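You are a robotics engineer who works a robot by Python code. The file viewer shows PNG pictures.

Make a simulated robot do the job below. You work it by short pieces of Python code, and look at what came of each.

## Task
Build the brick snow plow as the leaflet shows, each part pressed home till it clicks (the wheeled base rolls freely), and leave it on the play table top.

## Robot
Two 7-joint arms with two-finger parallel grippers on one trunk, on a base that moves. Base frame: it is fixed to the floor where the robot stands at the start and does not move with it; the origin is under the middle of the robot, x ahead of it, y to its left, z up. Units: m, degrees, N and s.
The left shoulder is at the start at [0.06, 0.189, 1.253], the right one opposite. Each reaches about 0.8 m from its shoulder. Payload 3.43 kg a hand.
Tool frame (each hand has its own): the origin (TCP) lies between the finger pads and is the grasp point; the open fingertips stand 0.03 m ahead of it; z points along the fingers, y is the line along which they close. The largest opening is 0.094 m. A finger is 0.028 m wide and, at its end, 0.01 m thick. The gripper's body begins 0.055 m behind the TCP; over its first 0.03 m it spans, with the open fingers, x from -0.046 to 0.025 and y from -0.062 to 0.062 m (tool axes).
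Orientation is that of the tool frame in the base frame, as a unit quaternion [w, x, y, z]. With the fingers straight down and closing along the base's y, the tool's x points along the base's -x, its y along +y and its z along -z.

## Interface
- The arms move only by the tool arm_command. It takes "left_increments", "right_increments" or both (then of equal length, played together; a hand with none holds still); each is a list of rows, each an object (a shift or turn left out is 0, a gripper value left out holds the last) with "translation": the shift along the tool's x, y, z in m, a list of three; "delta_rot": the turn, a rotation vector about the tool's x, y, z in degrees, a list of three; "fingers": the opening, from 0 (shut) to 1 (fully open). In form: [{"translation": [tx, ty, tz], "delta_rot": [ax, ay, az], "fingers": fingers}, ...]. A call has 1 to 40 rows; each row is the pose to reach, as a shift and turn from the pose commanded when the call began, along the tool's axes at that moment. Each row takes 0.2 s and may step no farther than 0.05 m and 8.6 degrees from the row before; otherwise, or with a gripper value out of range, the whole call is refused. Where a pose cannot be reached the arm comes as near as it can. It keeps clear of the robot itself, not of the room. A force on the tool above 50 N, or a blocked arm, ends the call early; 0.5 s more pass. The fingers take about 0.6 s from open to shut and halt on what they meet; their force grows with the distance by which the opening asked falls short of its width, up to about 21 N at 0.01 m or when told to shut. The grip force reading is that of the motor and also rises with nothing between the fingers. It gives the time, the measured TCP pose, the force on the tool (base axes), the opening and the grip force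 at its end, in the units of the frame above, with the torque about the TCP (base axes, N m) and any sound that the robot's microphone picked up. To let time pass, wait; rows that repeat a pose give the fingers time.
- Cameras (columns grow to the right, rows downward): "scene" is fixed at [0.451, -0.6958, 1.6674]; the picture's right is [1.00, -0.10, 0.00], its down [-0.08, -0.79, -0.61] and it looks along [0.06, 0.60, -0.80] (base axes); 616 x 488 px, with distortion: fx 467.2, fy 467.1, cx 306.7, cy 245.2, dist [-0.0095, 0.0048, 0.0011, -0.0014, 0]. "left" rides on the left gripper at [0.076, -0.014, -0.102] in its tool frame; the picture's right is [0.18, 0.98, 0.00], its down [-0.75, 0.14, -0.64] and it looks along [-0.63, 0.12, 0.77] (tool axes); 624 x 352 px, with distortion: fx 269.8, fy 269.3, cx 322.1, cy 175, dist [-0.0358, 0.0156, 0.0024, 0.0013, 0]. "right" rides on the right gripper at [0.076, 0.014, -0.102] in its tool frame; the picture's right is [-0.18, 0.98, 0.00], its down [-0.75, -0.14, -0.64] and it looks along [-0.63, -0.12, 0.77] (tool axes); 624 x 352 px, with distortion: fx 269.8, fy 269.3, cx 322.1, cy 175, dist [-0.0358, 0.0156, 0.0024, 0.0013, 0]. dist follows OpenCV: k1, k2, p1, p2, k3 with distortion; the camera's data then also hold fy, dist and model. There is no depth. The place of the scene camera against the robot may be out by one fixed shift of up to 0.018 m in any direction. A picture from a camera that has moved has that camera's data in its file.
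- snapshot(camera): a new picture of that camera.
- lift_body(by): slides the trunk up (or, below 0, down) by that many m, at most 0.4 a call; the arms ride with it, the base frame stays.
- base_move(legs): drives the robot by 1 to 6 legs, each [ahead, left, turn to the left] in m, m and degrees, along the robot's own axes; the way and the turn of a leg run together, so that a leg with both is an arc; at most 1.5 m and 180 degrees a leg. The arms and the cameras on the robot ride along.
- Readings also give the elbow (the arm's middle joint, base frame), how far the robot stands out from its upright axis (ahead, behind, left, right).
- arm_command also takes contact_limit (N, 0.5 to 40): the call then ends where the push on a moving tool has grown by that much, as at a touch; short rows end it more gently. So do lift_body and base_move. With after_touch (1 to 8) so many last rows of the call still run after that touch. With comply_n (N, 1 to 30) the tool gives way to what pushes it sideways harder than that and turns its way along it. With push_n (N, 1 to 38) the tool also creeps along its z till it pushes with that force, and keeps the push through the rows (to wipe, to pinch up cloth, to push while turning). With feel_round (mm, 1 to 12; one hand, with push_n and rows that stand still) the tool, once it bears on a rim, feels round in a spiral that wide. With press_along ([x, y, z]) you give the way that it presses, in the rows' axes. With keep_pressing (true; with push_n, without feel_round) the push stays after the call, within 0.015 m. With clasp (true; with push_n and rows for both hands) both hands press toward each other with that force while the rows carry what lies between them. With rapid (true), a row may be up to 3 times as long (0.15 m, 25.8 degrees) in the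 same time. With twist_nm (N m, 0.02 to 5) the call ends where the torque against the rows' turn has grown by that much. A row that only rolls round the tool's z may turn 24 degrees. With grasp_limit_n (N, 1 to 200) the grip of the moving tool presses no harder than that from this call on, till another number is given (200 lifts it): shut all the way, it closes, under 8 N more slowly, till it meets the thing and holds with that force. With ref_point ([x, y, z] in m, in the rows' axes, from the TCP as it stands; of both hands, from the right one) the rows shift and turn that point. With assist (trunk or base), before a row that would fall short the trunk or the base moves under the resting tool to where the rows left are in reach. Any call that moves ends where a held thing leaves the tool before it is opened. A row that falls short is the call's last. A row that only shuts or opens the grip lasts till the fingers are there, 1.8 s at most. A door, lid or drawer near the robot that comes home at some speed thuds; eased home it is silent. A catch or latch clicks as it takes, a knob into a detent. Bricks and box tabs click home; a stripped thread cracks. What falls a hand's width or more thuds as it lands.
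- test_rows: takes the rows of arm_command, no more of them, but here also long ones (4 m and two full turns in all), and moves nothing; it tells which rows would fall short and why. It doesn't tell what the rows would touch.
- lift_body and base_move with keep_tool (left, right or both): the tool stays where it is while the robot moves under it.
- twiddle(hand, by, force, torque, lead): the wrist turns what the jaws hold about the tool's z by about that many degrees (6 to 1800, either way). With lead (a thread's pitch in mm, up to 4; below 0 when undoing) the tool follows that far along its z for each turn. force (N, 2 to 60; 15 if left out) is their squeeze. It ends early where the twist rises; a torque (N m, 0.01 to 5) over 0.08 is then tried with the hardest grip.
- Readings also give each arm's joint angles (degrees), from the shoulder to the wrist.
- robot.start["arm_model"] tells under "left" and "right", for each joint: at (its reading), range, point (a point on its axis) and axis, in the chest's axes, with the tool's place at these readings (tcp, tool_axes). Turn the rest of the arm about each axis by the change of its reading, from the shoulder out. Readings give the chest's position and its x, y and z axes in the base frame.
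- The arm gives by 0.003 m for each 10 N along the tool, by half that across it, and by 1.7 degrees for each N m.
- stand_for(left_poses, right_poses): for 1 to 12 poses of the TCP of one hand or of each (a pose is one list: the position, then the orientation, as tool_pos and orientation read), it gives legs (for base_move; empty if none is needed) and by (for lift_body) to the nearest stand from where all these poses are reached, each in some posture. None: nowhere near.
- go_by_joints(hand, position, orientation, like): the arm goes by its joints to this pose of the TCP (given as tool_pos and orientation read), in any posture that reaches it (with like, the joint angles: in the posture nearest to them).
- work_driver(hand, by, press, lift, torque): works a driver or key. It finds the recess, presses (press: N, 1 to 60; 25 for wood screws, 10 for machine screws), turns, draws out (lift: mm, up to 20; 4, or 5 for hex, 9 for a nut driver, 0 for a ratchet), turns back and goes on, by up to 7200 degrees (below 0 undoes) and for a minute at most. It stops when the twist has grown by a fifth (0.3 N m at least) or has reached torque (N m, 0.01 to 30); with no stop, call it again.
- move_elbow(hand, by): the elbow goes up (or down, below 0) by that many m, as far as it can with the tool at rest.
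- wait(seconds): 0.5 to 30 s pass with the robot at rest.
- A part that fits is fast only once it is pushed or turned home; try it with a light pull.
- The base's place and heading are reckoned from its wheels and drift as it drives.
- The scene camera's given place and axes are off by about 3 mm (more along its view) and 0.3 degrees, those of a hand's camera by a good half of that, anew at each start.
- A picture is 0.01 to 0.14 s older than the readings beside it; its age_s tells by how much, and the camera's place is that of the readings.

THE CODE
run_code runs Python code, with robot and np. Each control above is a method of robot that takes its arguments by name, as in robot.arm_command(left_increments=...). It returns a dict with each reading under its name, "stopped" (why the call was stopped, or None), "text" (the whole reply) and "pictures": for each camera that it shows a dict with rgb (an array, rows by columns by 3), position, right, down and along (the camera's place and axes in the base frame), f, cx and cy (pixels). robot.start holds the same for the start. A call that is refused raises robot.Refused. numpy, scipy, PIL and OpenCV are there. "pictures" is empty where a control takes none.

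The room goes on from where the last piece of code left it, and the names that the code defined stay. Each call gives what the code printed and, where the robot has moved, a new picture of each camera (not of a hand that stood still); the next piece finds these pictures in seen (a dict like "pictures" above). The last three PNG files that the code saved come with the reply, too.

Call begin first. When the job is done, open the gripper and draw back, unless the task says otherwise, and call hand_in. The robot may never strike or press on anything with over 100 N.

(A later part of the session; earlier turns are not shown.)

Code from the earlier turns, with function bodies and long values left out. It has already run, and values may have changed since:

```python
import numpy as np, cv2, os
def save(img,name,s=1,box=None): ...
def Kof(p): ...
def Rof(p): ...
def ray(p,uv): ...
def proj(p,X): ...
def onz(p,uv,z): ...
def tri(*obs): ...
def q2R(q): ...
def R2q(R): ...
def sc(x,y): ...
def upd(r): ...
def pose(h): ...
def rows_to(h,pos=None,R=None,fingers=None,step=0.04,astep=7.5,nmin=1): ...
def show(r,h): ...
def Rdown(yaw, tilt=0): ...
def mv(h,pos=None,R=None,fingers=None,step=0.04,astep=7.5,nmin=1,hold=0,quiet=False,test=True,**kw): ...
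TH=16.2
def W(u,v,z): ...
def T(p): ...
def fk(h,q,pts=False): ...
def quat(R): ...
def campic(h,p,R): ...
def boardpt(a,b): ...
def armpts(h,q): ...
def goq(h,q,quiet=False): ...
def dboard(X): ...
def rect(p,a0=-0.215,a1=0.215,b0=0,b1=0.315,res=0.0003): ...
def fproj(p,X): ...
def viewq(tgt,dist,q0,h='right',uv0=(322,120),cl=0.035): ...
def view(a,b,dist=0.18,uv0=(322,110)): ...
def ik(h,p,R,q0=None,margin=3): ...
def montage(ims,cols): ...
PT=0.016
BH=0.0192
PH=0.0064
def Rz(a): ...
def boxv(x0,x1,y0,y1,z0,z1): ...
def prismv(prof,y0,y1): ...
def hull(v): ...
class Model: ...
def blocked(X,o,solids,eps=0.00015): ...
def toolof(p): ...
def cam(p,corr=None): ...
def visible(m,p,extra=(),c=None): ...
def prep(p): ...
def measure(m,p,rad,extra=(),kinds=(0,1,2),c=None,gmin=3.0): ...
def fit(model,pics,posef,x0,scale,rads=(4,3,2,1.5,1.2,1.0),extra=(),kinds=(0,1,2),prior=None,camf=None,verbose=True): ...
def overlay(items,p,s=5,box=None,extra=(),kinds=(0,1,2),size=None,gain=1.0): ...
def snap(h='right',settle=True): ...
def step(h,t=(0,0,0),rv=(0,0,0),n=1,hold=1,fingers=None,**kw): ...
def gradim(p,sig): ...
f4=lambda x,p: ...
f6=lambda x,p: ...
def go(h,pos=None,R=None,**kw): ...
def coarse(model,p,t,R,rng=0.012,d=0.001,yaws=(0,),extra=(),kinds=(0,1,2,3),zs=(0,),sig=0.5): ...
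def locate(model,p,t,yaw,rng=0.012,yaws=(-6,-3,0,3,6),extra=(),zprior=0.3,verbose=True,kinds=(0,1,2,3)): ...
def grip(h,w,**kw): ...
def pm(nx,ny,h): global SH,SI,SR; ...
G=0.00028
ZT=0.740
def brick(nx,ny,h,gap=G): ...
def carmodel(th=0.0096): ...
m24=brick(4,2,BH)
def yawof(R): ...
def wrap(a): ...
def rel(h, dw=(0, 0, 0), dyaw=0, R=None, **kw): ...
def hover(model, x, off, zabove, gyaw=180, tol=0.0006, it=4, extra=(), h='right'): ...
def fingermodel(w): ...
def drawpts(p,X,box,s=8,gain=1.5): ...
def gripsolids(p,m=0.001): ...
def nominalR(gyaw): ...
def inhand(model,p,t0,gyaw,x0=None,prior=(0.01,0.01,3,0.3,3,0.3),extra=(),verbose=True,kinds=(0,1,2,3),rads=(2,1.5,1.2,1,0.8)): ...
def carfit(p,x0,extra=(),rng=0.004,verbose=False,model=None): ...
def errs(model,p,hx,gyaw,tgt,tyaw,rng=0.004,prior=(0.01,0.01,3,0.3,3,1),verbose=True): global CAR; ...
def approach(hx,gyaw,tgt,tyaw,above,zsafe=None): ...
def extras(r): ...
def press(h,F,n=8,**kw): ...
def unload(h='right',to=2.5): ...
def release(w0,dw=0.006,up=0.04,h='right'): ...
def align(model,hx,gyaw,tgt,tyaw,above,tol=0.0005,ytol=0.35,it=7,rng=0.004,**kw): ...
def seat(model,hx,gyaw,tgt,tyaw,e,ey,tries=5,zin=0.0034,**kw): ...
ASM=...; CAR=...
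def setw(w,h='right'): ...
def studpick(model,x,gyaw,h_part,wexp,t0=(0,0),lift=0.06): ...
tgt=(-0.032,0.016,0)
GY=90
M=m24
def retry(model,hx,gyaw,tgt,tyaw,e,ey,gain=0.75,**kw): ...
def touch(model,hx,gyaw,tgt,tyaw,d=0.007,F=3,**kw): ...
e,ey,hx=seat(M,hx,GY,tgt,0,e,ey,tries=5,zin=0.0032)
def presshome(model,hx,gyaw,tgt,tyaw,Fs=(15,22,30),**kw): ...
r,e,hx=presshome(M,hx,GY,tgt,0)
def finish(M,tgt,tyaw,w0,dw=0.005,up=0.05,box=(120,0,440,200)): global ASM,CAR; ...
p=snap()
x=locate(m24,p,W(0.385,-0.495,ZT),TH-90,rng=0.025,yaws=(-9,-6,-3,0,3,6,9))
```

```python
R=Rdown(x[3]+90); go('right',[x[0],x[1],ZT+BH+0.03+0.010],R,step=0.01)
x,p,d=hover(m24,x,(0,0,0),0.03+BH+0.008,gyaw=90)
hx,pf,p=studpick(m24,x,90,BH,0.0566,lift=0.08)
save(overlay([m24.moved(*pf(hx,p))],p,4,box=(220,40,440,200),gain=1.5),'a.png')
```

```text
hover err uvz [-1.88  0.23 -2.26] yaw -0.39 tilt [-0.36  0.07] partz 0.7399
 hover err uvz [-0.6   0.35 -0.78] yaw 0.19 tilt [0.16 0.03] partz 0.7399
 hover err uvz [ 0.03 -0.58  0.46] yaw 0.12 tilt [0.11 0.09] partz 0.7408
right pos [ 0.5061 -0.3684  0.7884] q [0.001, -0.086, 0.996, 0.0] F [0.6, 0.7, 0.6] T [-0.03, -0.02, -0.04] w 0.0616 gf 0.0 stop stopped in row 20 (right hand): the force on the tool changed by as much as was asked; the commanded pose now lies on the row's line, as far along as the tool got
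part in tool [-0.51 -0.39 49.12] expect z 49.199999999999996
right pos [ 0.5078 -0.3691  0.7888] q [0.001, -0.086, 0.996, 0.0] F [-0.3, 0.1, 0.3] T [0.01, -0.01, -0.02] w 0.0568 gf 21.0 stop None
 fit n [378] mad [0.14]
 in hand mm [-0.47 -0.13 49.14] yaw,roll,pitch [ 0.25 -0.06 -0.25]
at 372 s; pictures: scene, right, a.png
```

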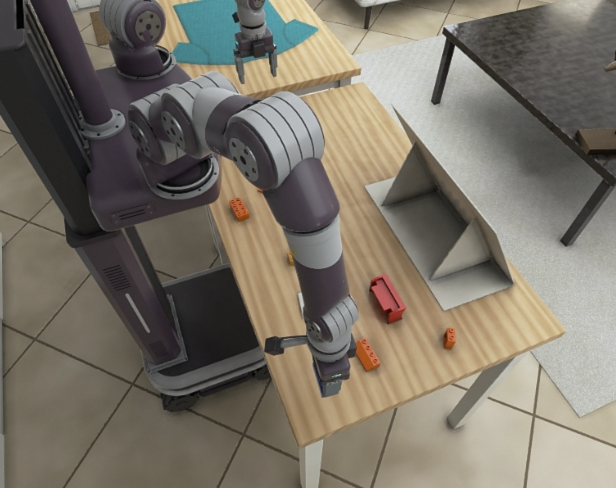

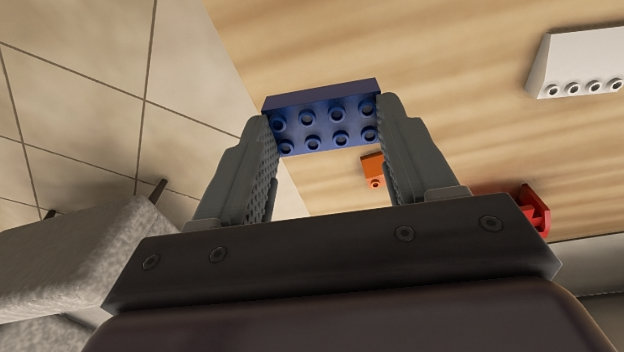

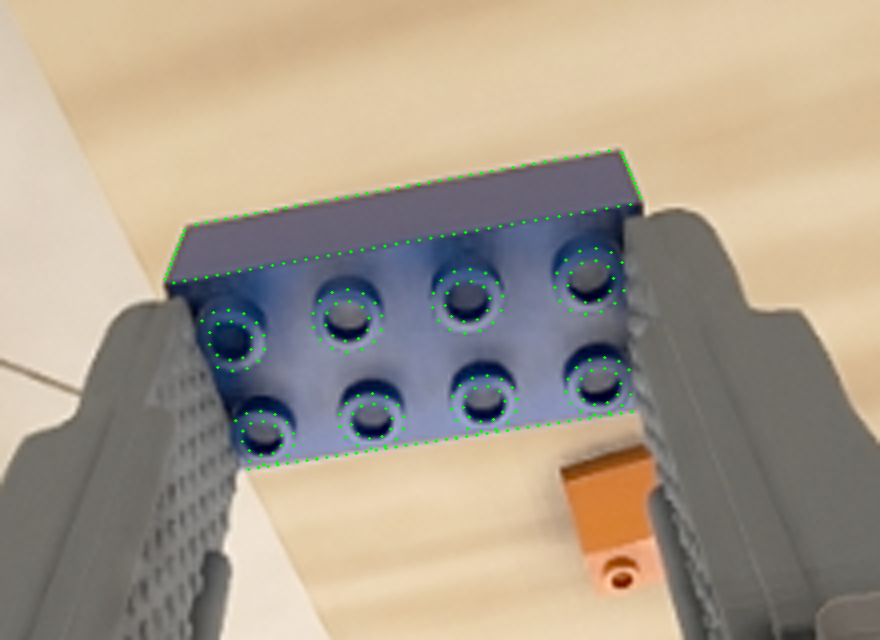

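```python
tgt=(-0.032,-0.016,0)
go('right',W(0.53,-0.15,0.88),Rdown(TH),step=0.03)
approach(hx,GY,(tgt[0],tgt[1]-0.003,0),0,0.03,zsafe=0.88)
e,ey,hx,held,p=align(M,hx,GY,(tgt[0]-0.0002,tgt[1]-0.0025,0),0,0.028,rng=0.006,tol=0.001)
step('right',(0,0,0.019),n=8,contact_limit=3)
e,ey,hx,held,p=align(M,hx,GY,(tgt[0]-0.0002,tgt[1]-0.0003,0),0,0.0085)
save(overlay([ASM.moved(*f4(CAR,0)),held],p,4,box=(120,20,440,220),gain=1.6),'a.png')
```

```text
part-target (car x,y,z) mm [-0.07 -0.08 31.61] yaw -0.11 lean [ 0.17 -0.24] | hand [-0.41 -0.12 48.95] [ 0.25 -0.09 -0.17] | car [561.7 194.8 773.4] -89.59
 part-target (car x,y,z) mm [ 0.16  0.78 28.19] yaw -0.04 lean [ 0.32 -0.17] | hand [-0.39 -0.1  48.93] [ 0.23 -0.13 -0.12] | car [561.1 194.8 773.3] -89.55
 part-target (car x,y,z) mm [-0.58 -1.1   8.72] yaw -0.10 lean [ 0.25 -0.14] | hand [-0.34 -0.12 48.85] [ 0.27 -0.12 -0.05] | car [560.9 195.5 771.9] -89.63
 part-target (car x,y,z) mm [ 0.75 -0.08  9.69] yaw -0.13 lean [ 0.21 -0.02] | hand [-0.3  -0.11 48.89] [ 0.28 -0.12  0.09] | car [562.2 195.5 773.1] -89.52
 part-target (car x,y,z) mm [ 0.15 -0.73  8.79] yaw -0.02 lean [ 0.31 -0.24] | hand [-0.33 -0.11 48.85] [ 0.25 -0.12 -0.02] | car [563.1 196.5 770.8] -89.64
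 part-target (car x,y,z) mm [-0.61  0.31  8.76] yaw -0.08 lean [0.3  0.05] | hand [-0.3  -0.11 48.86] [ 0.28 -0.12  0.07] | car [561.1 194.4 772.1] -89.55
 part-target (car x,y,z) mm [-0.63  0.32  8.76] yaw -0.08 lean [0.3  0.08] | hand [-0.29 -0.12 48.86] [ 0.28 -0.12  0.1 ] | car [561.  194.4 772.1] -89.55
 part-target (car x,y,z) mm [-0.04  0.15  8.66] yaw -0.14 lean [ 0.18 -0.11] | hand [-0.31 -0.12 48.86] [ 0.29 -0.11  0.04] | car [563.9 195.5 771.4] -89.52
at 389 s; pictures: scene, right, a.png
```

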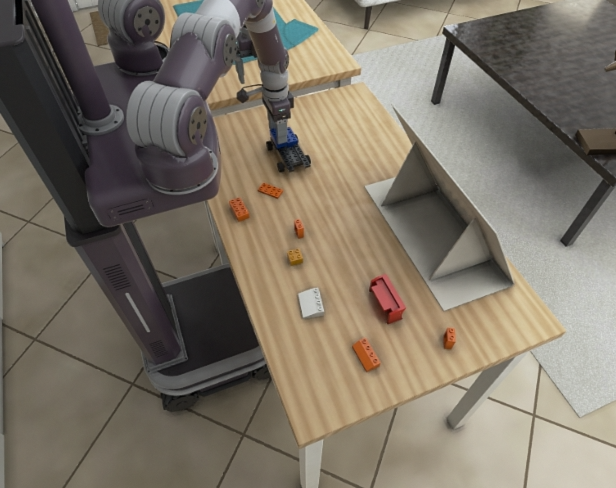

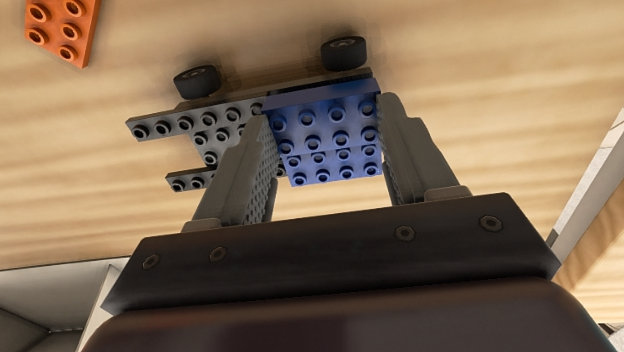

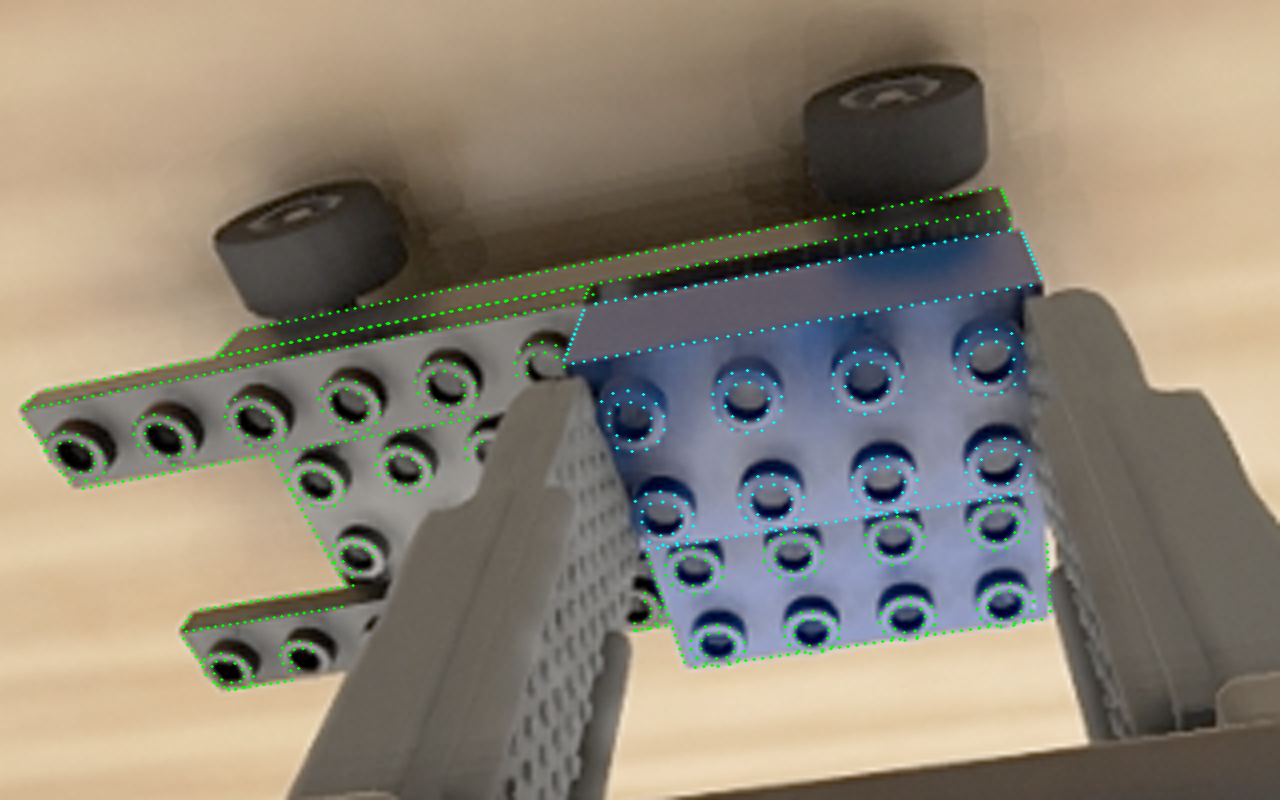

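```python
e,ey,hx,held,p=touch(M,hx,GY,tgt,0,d=0.009)
e,ey,hx=seat(M,hx,GY,tgt,0,e,ey,tries=5,zin=0.0034)
if e[2]<0.0034 and np.abs(e[:2]).max()<0.0006:
    r,e,hx=presshome(M,hx,GY,tgt,0,Fs=(22,28))
```

```text
touch stopped in row 11  [-0.5, 1.0, 0.4] {}
 part-target (car x,y,z) mm [ 0.24 -0.41  4.15] yaw -0.04 lean [ 0.22 -0.04] | hand [-0.28 -0.14 48.85] [ 0.23 -0.07  0.04] | car [561.8 194.7 772.8] -89.64
  touch stopped in row 12  [0.3, -0.5, -0.2] {}
 part-target (car x,y,z) mm [0.02 0.04 3.31] yaw -0.10 lean [0.22 0.01] | hand [-0.26 -0.14 48.85] [ 0.28 -0.05  0.1 ] | car [562.  194.5 771.6] -89.64
right pos [0.4603 0.3712 0.8208] q [0.0, -0.146, 0.989, 0.001] F [-3.2, -0.1, 15.1] T [0.03, 0.13, 0.05] w 0.0569 gf 20.8 stop None
{'heard': 'click'}
 part-target (car x,y,z) mm [ 0.03  0.04 -0.36] yaw -0.07 lean [0.02 0.43] | hand [-0.16 -0.17 48.88] [0.22 0.01 0.49] | car [560.4 194.9 772.5] -89.62
at 400 s; pictures: scene, right
```

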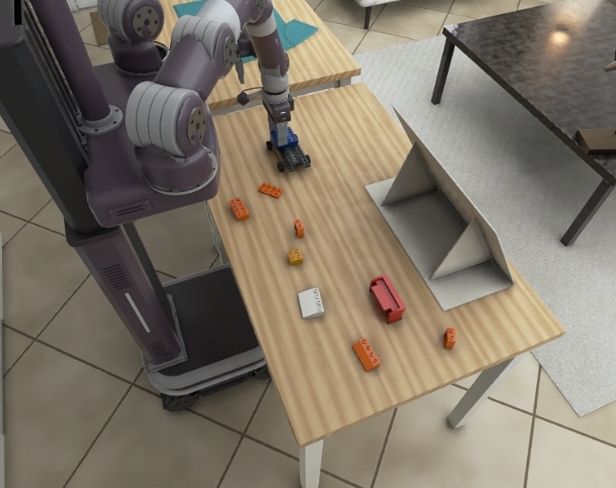

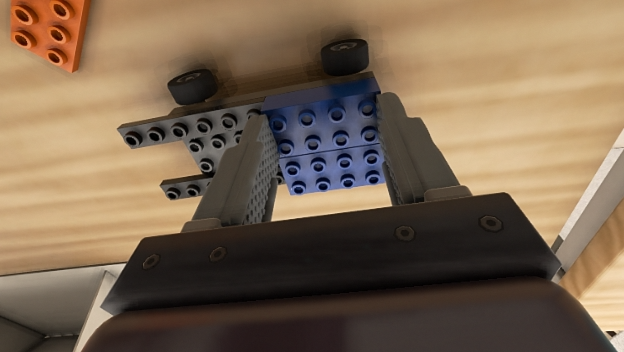

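```python
finish(M,tgt,0,0.057)
go('right',W(0.50,0.045,0.89),Rdown(TH))
r=upd(robot.base_move(legs=[[-0.10,0,0]])); print(r['stopped'],T(r['chest position']))
go('right',W(0.372,0.045,0.83),Rdown(TH))
setw(0.061)
p=snap(); x=locate(m24,p,W(0.372,0.045,ZT),TH-90,rng=0.025,yaws=(-9,-6,-3,0,3,6,9))
save(overlay([m24.moved(*f4(x,0))],p,4,box=(220,0,440,200),gain=1.2),'b.png')
```

```text
F 2.5
right pos [0.4608 0.3685 0.8208] q [-0.002, -0.146, 0.989, 0.001] F [-1.3, -0.6, 2.5] T [-0.03, 0.05, 0.05] w 0.0573 gf 3.0 stop None
right pos [0.4621 0.3691 0.8196] q [-0.002, -0.146, 0.989, 0.0] F [-0.3, 0.3, -0.6] T [0.01, 0.0, -0.05] w 0.0634 gf 2.0 stop None
right pos [0.4618 0.3686 0.8716] q [-0.001, -0.147, 0.989, 0.002] F [0.1, 0.2, 0.1] T [0.03, 0.0, -0.01] w 0.0622 gf 0.2 stop None
 fit n [1732] mad [0.18]
 score 0.64 uvz [561.8 193.3 772.2] yaw -89.50
None [0.0919 0.0618 1.1925]
right pos [0.3417 0.1454 0.8302] q [0.0, -0.139, 0.99, 0.004] F [-0.4, 0.4, -0.9] T [0.05, -0.01, -0.03] w 0.0614 gf 0.1 stop None
 fit n [440] mad [0.1]
 score 0.69 uvz [368.1  40.2 740.9] yaw -85.10
at 414 s; pictures: scene, right, left, a.png, b.png
```

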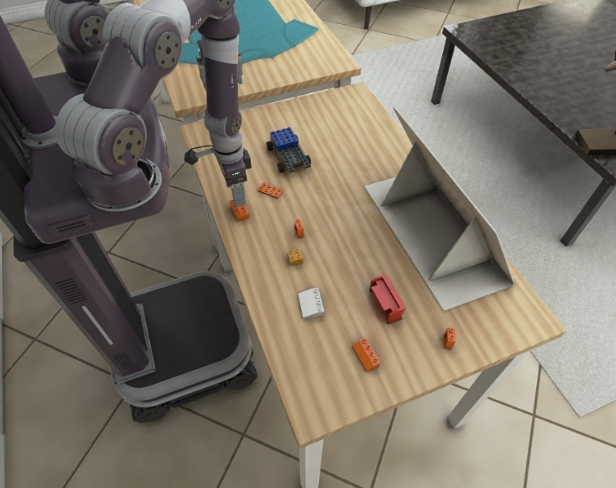

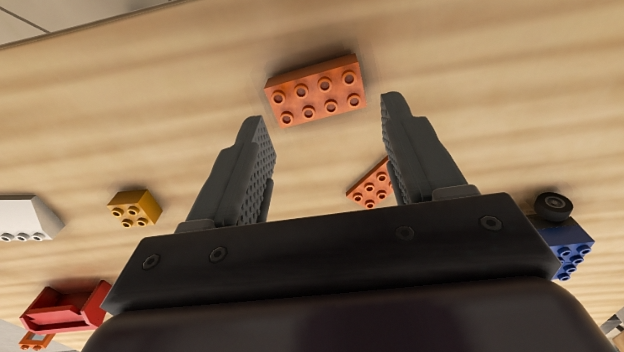

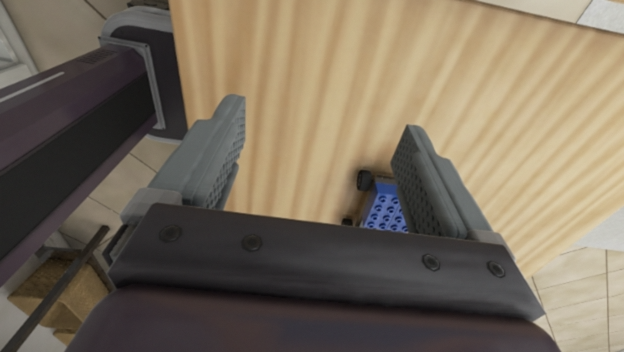

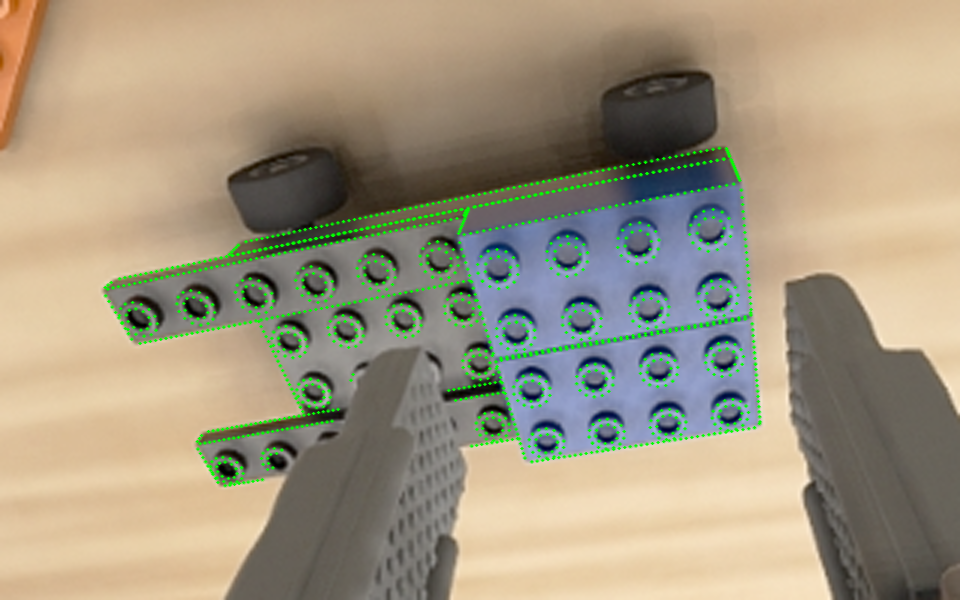

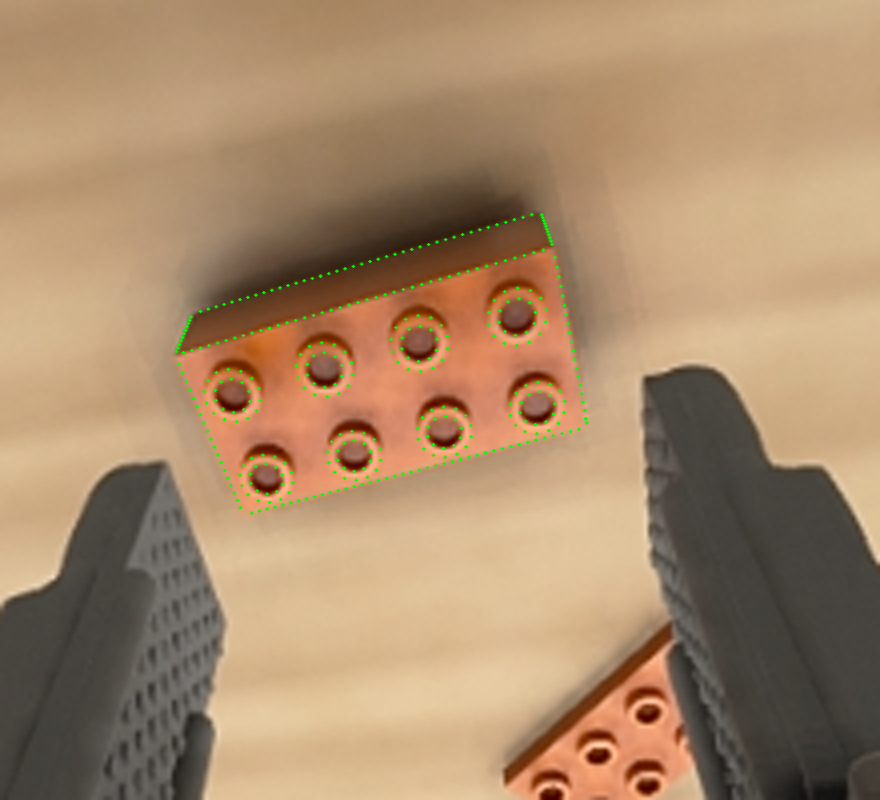

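```python
R=Rdown(x[3]+90); go('right',[x[0],x[1],ZT+BH+0.03+0.010],R,step=0.01)
x,p,d=hover(m24,x,(0,0,0),0.03+BH+0.008,gyaw=90)
hx,pf,p=studpick(m24,x,90,BH,0.0566,lift=0.09)
save(overlay([m24.moved(*pf(hx,p))],p,4,box=(220,40,440,200),gain=1.2),'a.png')
go('right',W(0.45,0.04,0.885),Rdown(TH+45),step=0.03)
r=upd(robot.base_move(legs=[[0.10,0,0]])); print(r['stopped'],T(r['chest position']))
```

```text
hover err uvz [-0.58 -0.6  -1.71] yaw 0.07 tilt [ 0.16 -0.28] partz 0.7392
 hover err uvz [ 0.07  0.47 -0.1 ] yaw -0.48 tilt [0.06 0.07] partz 0.7402
 hover err uvz [0.41 0.18 0.15] yaw 0.34 tilt [ 0.06 -0.13] partz 0.7402
right pos [0.3425 0.1422 0.7889] q [-0.001, -0.18, 0.984, 0.0] F [-0.8, 0.0, -0.8] T [0.01, 0.04, -0.01] w 0.0614 gf 0.0 stop stopped in row 19 (right hand): the force on the tool changed by as much as was asked; the commanded pose now lies on the row's line, as far along as the tool got
part in tool [ 0.11 -0.36 49.33] expect z 49.199999999999996
right pos [0.343  0.1424 0.7888] q [-0.001, -0.18, 0.984, 0.001] F [0.5, 0.9, 1.7] T [0.09, 0.06, -0.02] w 0.0566 gf 21.0 stop None
 fit n [379] mad [0.13]
 in hand mm [ 0.22 -0.21 49.17] yaw,roll,pitch [-0.32  0.12 -0.05]
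None [0.1899 0.0624 1.1928]
at 430 s; pictures: scene, right, left, a.png
```

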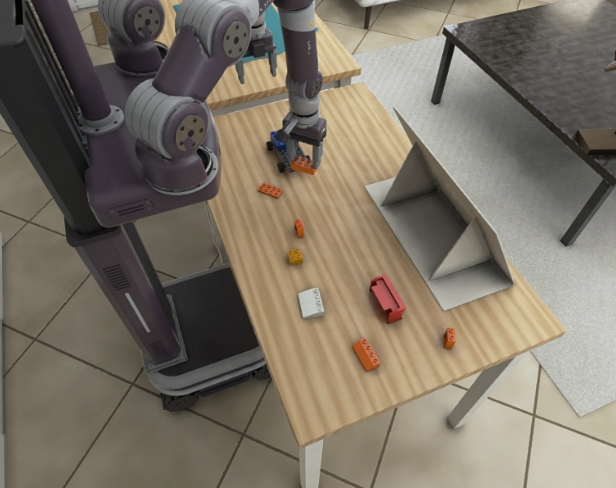

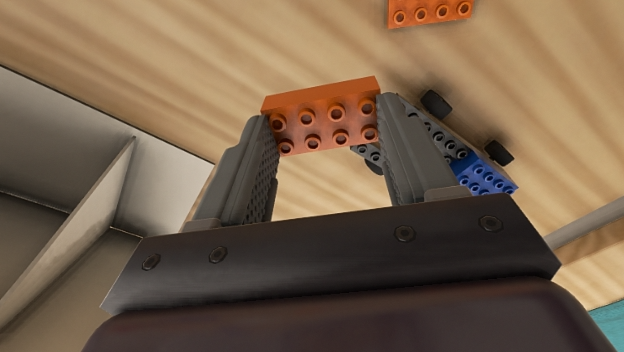

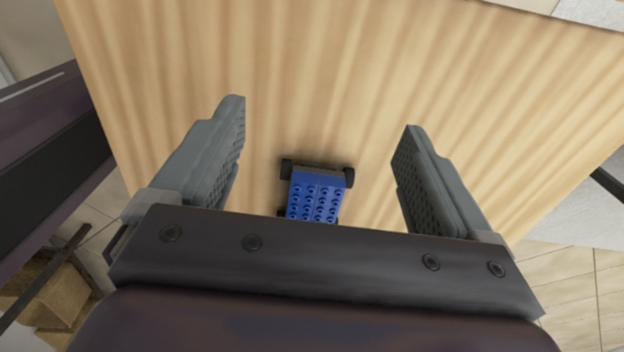

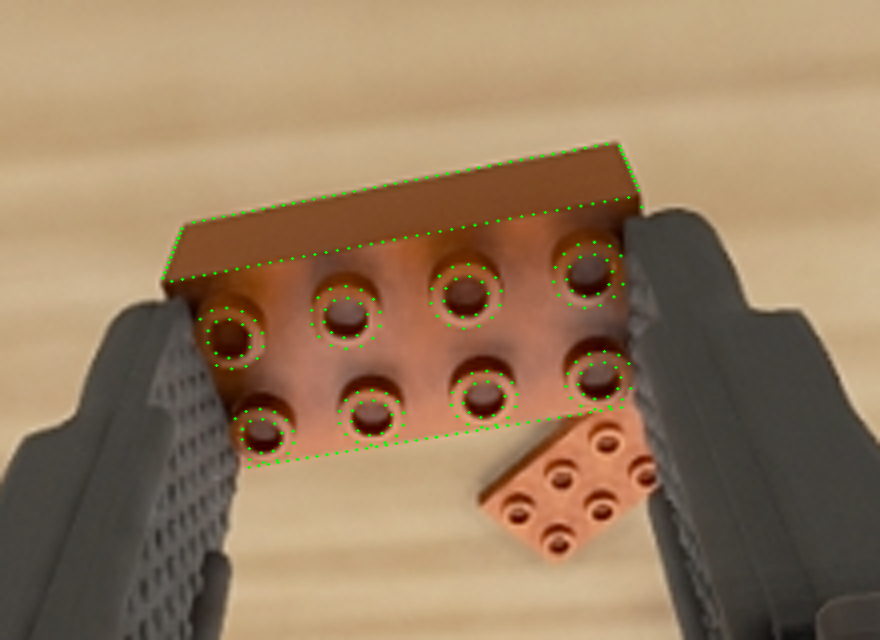

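```python
ANCH=None
def errs(model,p,hx,gyaw,tgt,tyaw,rng=0.004,prior=(0.01,0.01,3,0.3,3,1),verbose=True):
    global CAR
    h0=hx.copy()
    if ANCH is not None: h0[2]=ANCH[2]; h0[4]=ANCH[4]
    hx,pf=inhand(model,p,None,gyaw,x0=h0,prior=prior,verbose=False,rads=(1.5,1.2,1,0.8))
    ht,hR=pf(hx,p); held=model.moved(ht,hR)
    CAR=carfit(p,CAR,held.solids,rng)
    Rc=Rz(CAR[3]); e=Rc.T@(ht-CAR[:3])-np.array(tgt); ey=wrap(np.degrees(np.arctan2(hR[1,0],hR[0,0]))-CAR[3]-tyaw)
    tl=np.degrees(Rc.T@hR[:,2])[:2]
    if verbose: print(' part-target (car x,y,z) mm',(e*1000).round(2),'yaw %.2f'%ey,'lean',tl.round(2),'| hand',(hx[:3]*1000).round(2),hx[3:].round(2),'| car',(T(CAR[:3])*1000).round(1),'%.2f'%(CAR[3]-TH))
    return e,ey,hx,held,ht
ANCH=hx.copy()
tgt=(0.016,0,PH); TY=90; GY=90
approach(hx,GY,(tgt[0]+0.004,tgt[1],tgt[2]),TY,0.026,zsafe=0.885)
e,ey,hx,held,p=align(M,hx,GY,(tgt[0]+0.0025,tgt[1],tgt[2]),TY,0.022,rng=0.008,tol=0.001)
save(overlay([ASM.moved(*f4(CAR,0)),held],p,4,box=(200,0,440,220),gain=1.6),'a.png')
```

```text
part-target (car x,y,z) mm [ 2.25 -1.04 25.68] yaw 0.42 lean [-0.25 -0.26] | hand [ 0.35 -0.2  49.03] [-0.4   0.1   0.02] | car [562.8 193.8 772.7] -89.72
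 part-target (car x,y,z) mm [-0.45 -0.77 21.7 ] yaw 0.40 lean [-0.15 -0.34] | hand [ 0.34 -0.2  49.02] [-0.4   0.1  -0.06] | car [561.6 193.8 771.8] -89.60
 part-target (car x,y,z) mm [ 0.72 -0.07 22.32] yaw -0.11 lean [-0.21 -0.32] | hand [ 0.35 -0.2  49.  ] [-0.39  0.1  -0.04] | car [562.2 193.8 771.9] -89.56
at 436 s; pictures: scene, right, a.png
```

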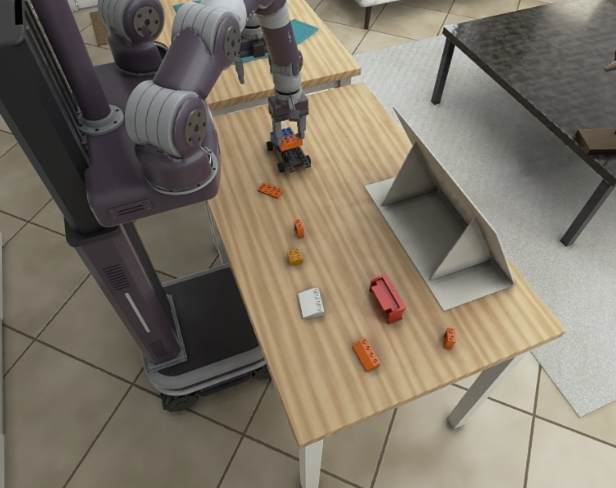

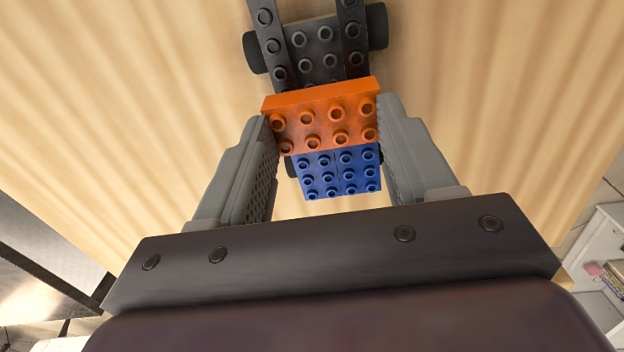

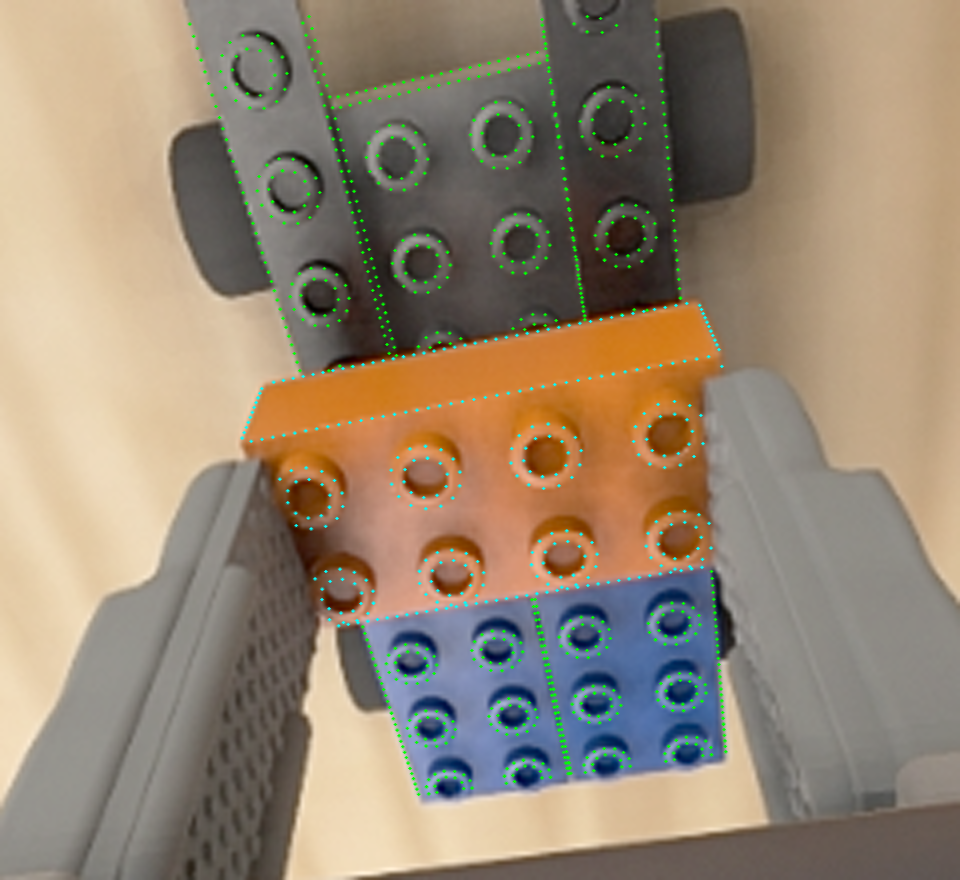

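```python
step('right',(0,0,0.0155),n=8,contact_limit=3)
e,ey,hx,held,p=align(M,hx,GY,(tgt[0]+0.0002,tgt[1],tgt[2]),TY,0.0065)
e,ey,hx,held,p=touch(M,hx,GY,tgt,TY,d=0.007)
e,ey,hx=seat(M,hx,GY,tgt,TY,e,ey,tries=6,zin=0.0034)
if e[2]<0.0034 and np.abs(e[:2]).max()<0.0006:
    r,e,hx=presshome(M,hx,GY,tgt,TY,Fs=(15,22,28))
```

```text
part-target (car x,y,z) mm [ 2.28 -1.16  7.73] yaw -0.13 lean [-0.14 -0.37] | hand [ 0.34 -0.2  49.03] [-0.38  0.1  -0.12] | car [562.2 193.5 773. ] -89.56
 part-target (car x,y,z) mm [0.47 0.1  5.88] yaw -0.12 lean [ 0.01 -0.4 ] | hand [ 0.36 -0.19 48.96] [-0.39  0.07 -0.22] | car [562.2 193.6 772.6] -89.63
  touch stopped in row 8 ( [0.9, 0.1, -0.4] {}
 part-target (car x,y,z) mm [0.56 1.04 4.14] yaw -0.10 lean [ 0.1  -0.24] | hand [ 0.34 -0.19 48.96] [-0.38  0.08 -0.34] | car [562.  193.4 772.8] -89.64
  touch stopped in row 12  [0.1, 0.2, -0.2] {}
 part-target (car x,y,z) mm [-0.24 -0.03  2.91] yaw 0.06 lean [ 0.22 -0.31] | hand [ 0.34 -0.19 48.95] [-0.33  0.08 -0.42] | car [562.7 192.4 772.5] -89.89
right pos [0.4915 0.3287 0.8283] q [0.001, 0.8, -0.6, 0.002] F [-1.8, -1.1, 15.7] T [-0.09, 0.23, -0.05] w 0.0566 gf 21.3 stop None
{'heard': 'click'}
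 part-target (car x,y,z) mm [-0.2  -0.03 -0.08] yaw 0.12 lean [0.65 0.1 ] | hand [ 0.32 -0.08 48.68] [-0.37 -0.12 -0.73] | car [562.4 193.7 772.6] -89.82
at 450 s; pictures: scene, right
```

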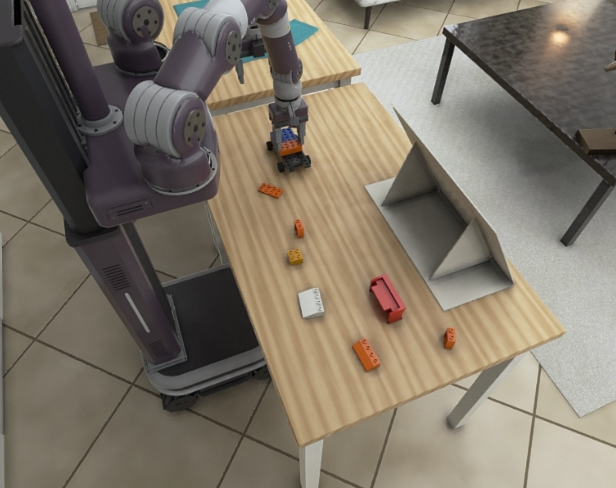

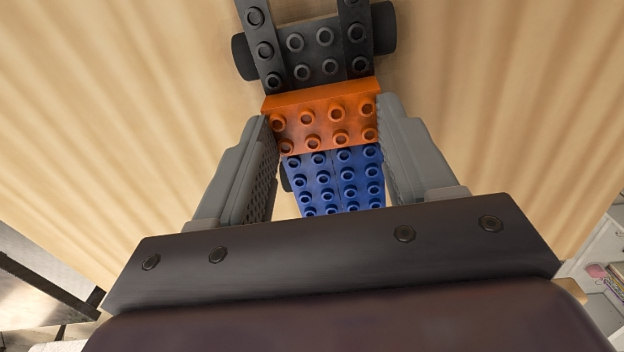

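```python
finish(M,tgt,TY,0.057,box=(200,0,440,220))
def slopemodel(n,lip):
    L=n*PT/2; m=Model(); m.solid(prismv([(-L+G,0),(L-G,0),(L-G,lip),(-L+PT,BH),(-L+G,BH)],-0.032+G,0.032-G))
    for j in range(4): m.stud(-L+PT/2,(j-1.5)*PT,BH)
    return m
go('right',W(0.53,-0.15,0.89),Rdown(TH+30))
go('right',W(0.52,-0.44,0.86),Rdown(TH))
setw(0.078)
go('right',W(0.51,-0.452,0.82),Rdown(TH))
p=snap(); 
for lip in (0.002,0.0032,0.0045,0.006):
    mos=slopemodel(2,lip); x=locate(mos,p,W(0.50,-0.452,ZT),TH+180,rng=0.02,yaws=(-9,-6,-3,0,3,6,9))
mos=slopemodel(2,0.0032); x=locate(mos,p,x[:3],x[3],rng=0.004)
save(overlay([mos.moved(*f4(x,0))],p,6,box=(240,40,400,160),gain=1.2),'b.png')
```

```text
F 3.2
right pos [0.4903 0.3268 0.8278] q [0.001, 0.8, -0.6, 0.002] F [1.5, 1.6, 2.6] T [0.03, 0.06, 0.03] w 0.0576 gf 2.8 stop None
right pos [0.4907 0.3275 0.8279] q [0.001, 0.8, -0.6, 0.002] F [0.6, -0.5, -1.0] T [-0.01, 0.02, 0.01] w 0.0634 gf 2.5 stop None
right pos [0.4908 0.3281 0.8775] q [0.0, 0.8, -0.6, 0.002] F [-0.4, -0.5, 0.5] T [0.0, 0.01, 0.02] w 0.0621 gf 0.0 stop None
 fit n [1573] mad [0.16]
 score 0.64 uvz [562.1 194.2 772.2] yaw -89.96
right pos [ 0.6263 -0.2779  0.8618] q [0.002, -0.141, 0.99, -0.002] F [0.6, 0.5, -0.6] T [-0.01, -0.02, 0.0] w 0.078 gf 0.0 stop None
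 fit n [316] mad [0.15]
 score 0.69 uvz [ 497.9 -450.   740.7] yaw 183.30
 fit n [287] mad [0.12]
 score 0.70 uvz [ 498.  -450.   740.4] yaw 183.31
 fit n [318] mad [0.16]
 score 0.71 uvz [ 498.2 -450.   740. ] yaw 183.32
 fit n [328] mad [0.15]
 score 0.71 uvz [ 498.2 -450.   740. ] yaw 183.33
 fit n [286] mad [0.12]
 score 0.70 uvz [ 498.  -450.   740.4] yaw 183.31
at 465 s; pictures: scene, right, a.png, b.png
```

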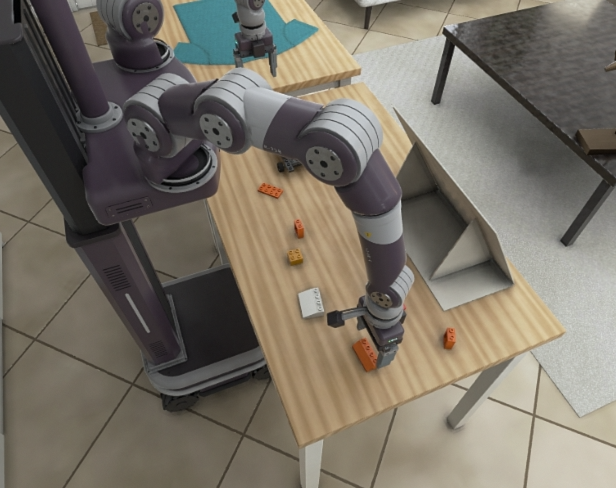

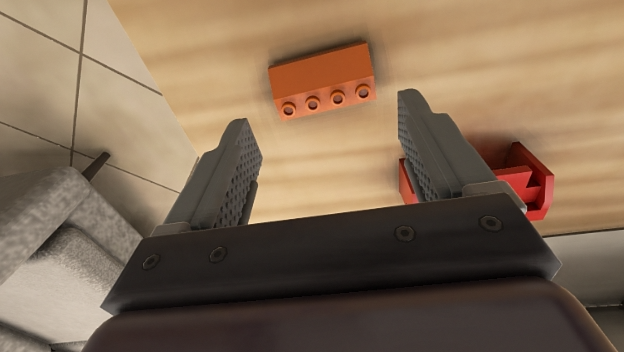

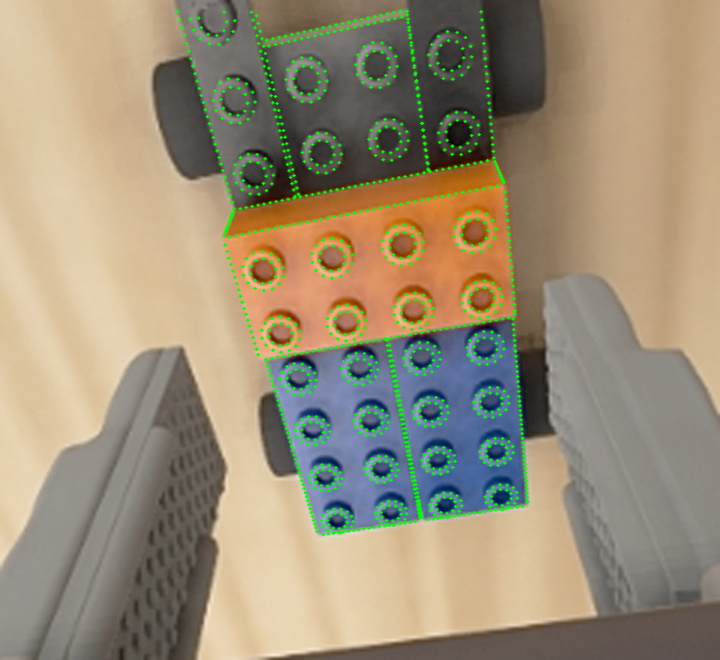

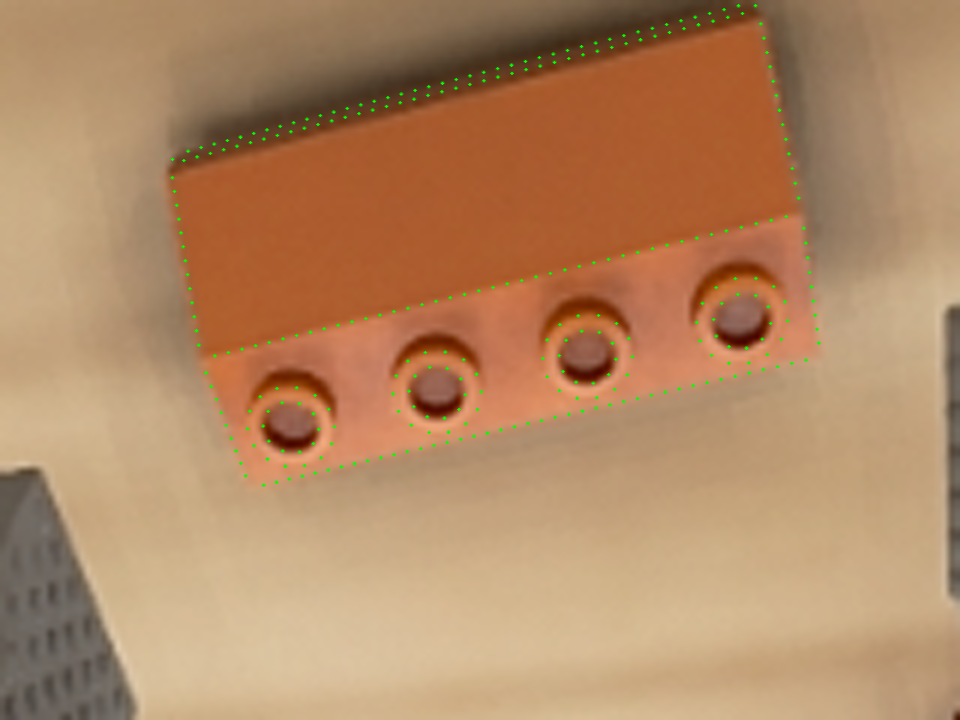

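```python
def lipscore(n,p,x):
    out=[]
    for lip in np.arange(0.003,0.0085,0.0004):
        L=n*PT/2; m=Model(); m.line((L-G,-0.03,lip),(L-G,0.03,lip))
        idx,q,nn,wt=measure(m.moved(*f4(x,0)),p,2.0,kinds=(0,)); d=((q-fproj(cam(p),m.moved(*f4(x,0)).X[idx]))*nn).sum(1)
        out.append((round(lip*1000,1),round(float(np.median(d)),2)))
    return out
print(lipscore(2,p,x))
mos=slopemodel(2,0.0058); M=mos
x=locate(M,p,x[:3],x[3],rng=0.004)
R=Rdown(x[3]+180); tg=x[:3]+Rz(x[3])@[-0.0005,0,0]
go('right',[tg[0],tg[1],ZT+0.03+0.028],R,step=0.01)
x,p,d=hover(M,x,(-0.0005,0,0),0.03+0.025,gyaw=180)
save(overlay([M.moved(*f4(x,0))],p,6,box=(240,40,400,160),gain=1.2),'b.png')
```

```text
[(np.float64(3.0), -1.7), (np.float64(3.4), -1.52), (np.float64(3.8), -1.35), (np.float64(4.2), -1.17), (np.float64(4.6), -1.0), (np.float64(5.0), -0.82), (np.float64(5.4), -0.64), (np.float64(5.8), -0.46), (np.float64(6.2), -0.29), (np.float64(6.6), -0.11), (np.float64(7.0), 0.07), (np.float64(7.4), 0.25), (np.float64(7.8), 0.43), (np.float64(8.2), 0.61)]
 fit n [328] mad [0.16]
 score 0.71 uvz [ 498.2 -450.   740. ] yaw 183.33
 hover err uvz [ 1.36 -0.4  -3.48] yaw 0.17 tilt [-0.24  0.  ] partz 0.7403
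 hover err uvz [-0.3  -1.    0.61] yaw -0.25 tilt [ 0.23 -0.16] partz 0.7411
 hover err uvz [ 1.16 -0.22 -0.31] yaw 0.20 tilt [ 0.17 -0.03] partz 0.7403
 hover err uvz [ 0.05  0.55 -0.3 ] yaw -0.26 tilt [ 0.13 -0.11] partz 0.7394
at 470 s; pictures: scene, right, b.png
```

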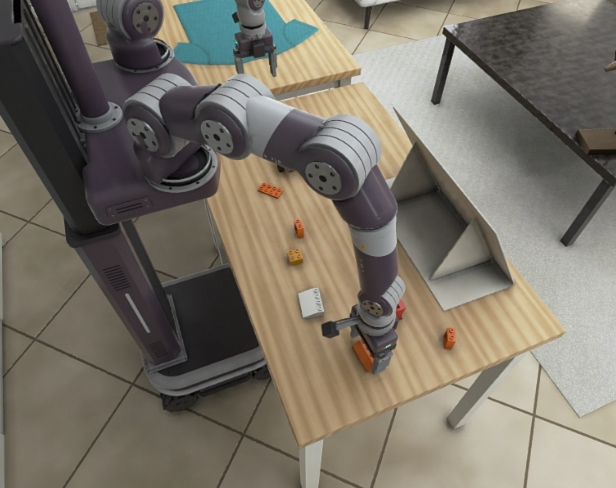

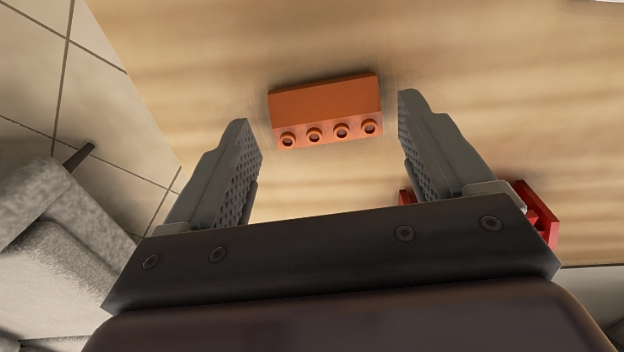

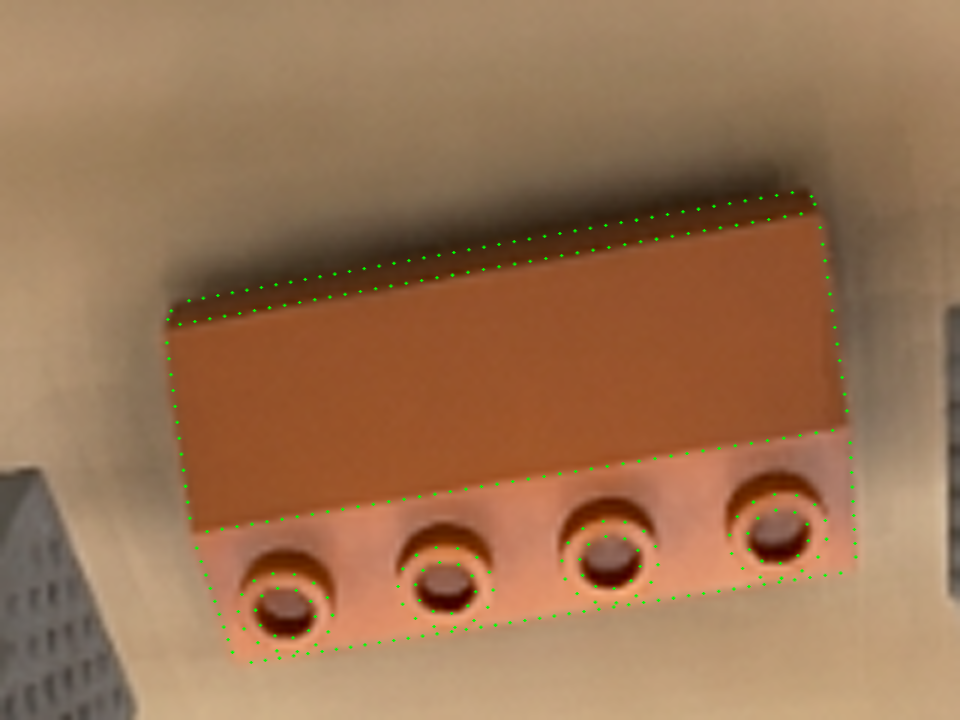

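```python
mos=slopemodel(2,0.0064); M=mos
def sidepick(model,x,gyaw,down,wexp,lift=0.08,prior=(0.01,0.01,1,0.1,1,0.3)):
    r=step('right',(0,0,down),n=int(down/0.002)+1,contact_limit=3); show(r,'right'); assert not r['stopped']
    p=snap(); x=locate(model,p,x[:3],x[3],rng=0.003,verbose=False); tp,tR=toolof(p); t=tR.T@(x[:3]-tp); print('part in tool',(t*1000).round(2))
    grip('right',wexp+0.003)
    r=grip('right',max(0,wexp-0.014))
    assert abs(r['right_gripper_width']-wexp)<0.002
    step('right',(0,0,-0.008),n=3,hold=0); step('right',(0,0,-(lift-0.008)),n=4)
    p=snap(); hx,pf=inhand(model,p,[t[0],-0.0002,t[2]],gyaw,rads=(2.4,2,1.5,1.2,1,0.8),prior=prior)
    return hx,pf,p
hx,pf,p=sidepick(M,x,180,0.021,0.063,lift=0.10)
save(overlay([M.moved(*pf(hx,p))],p,5,box=(230,40,420,180),gain=1.2),'a.png')
```

```text
right pos [ 0.606  -0.2951  0.7743] q [0.001, -0.173, 0.985, 0.001] F [0.6, -0.2, 0.4] T [0.02, 0.03, 0.04] w 0.078 gf 0.1 stop None
part in tool [ 0.67  1.03 33.45]
right pos [ 0.606  -0.2953  0.7744] q [0.001, -0.173, 0.985, 0.001] F [0.3, 0.5, -0.5] T [-0.01, 0.02, 0.01] w 0.0662 gf 0.1 stop None
right pos [ 0.6059 -0.2955  0.7742] q [0.0, -0.173, 0.985, 0.0] F [0.4, 0.1, -0.4] T [0.0, 0.01, -0.01] w 0.063 gf 20.9 stop None
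 fit n [293] mad [0.12]
 in hand mm [ 0.25 -0.16 33.42] yaw,roll,pitch [ 0.09 -0.01  0.22]
at 478 s; pictures: scene, right, a.png
```

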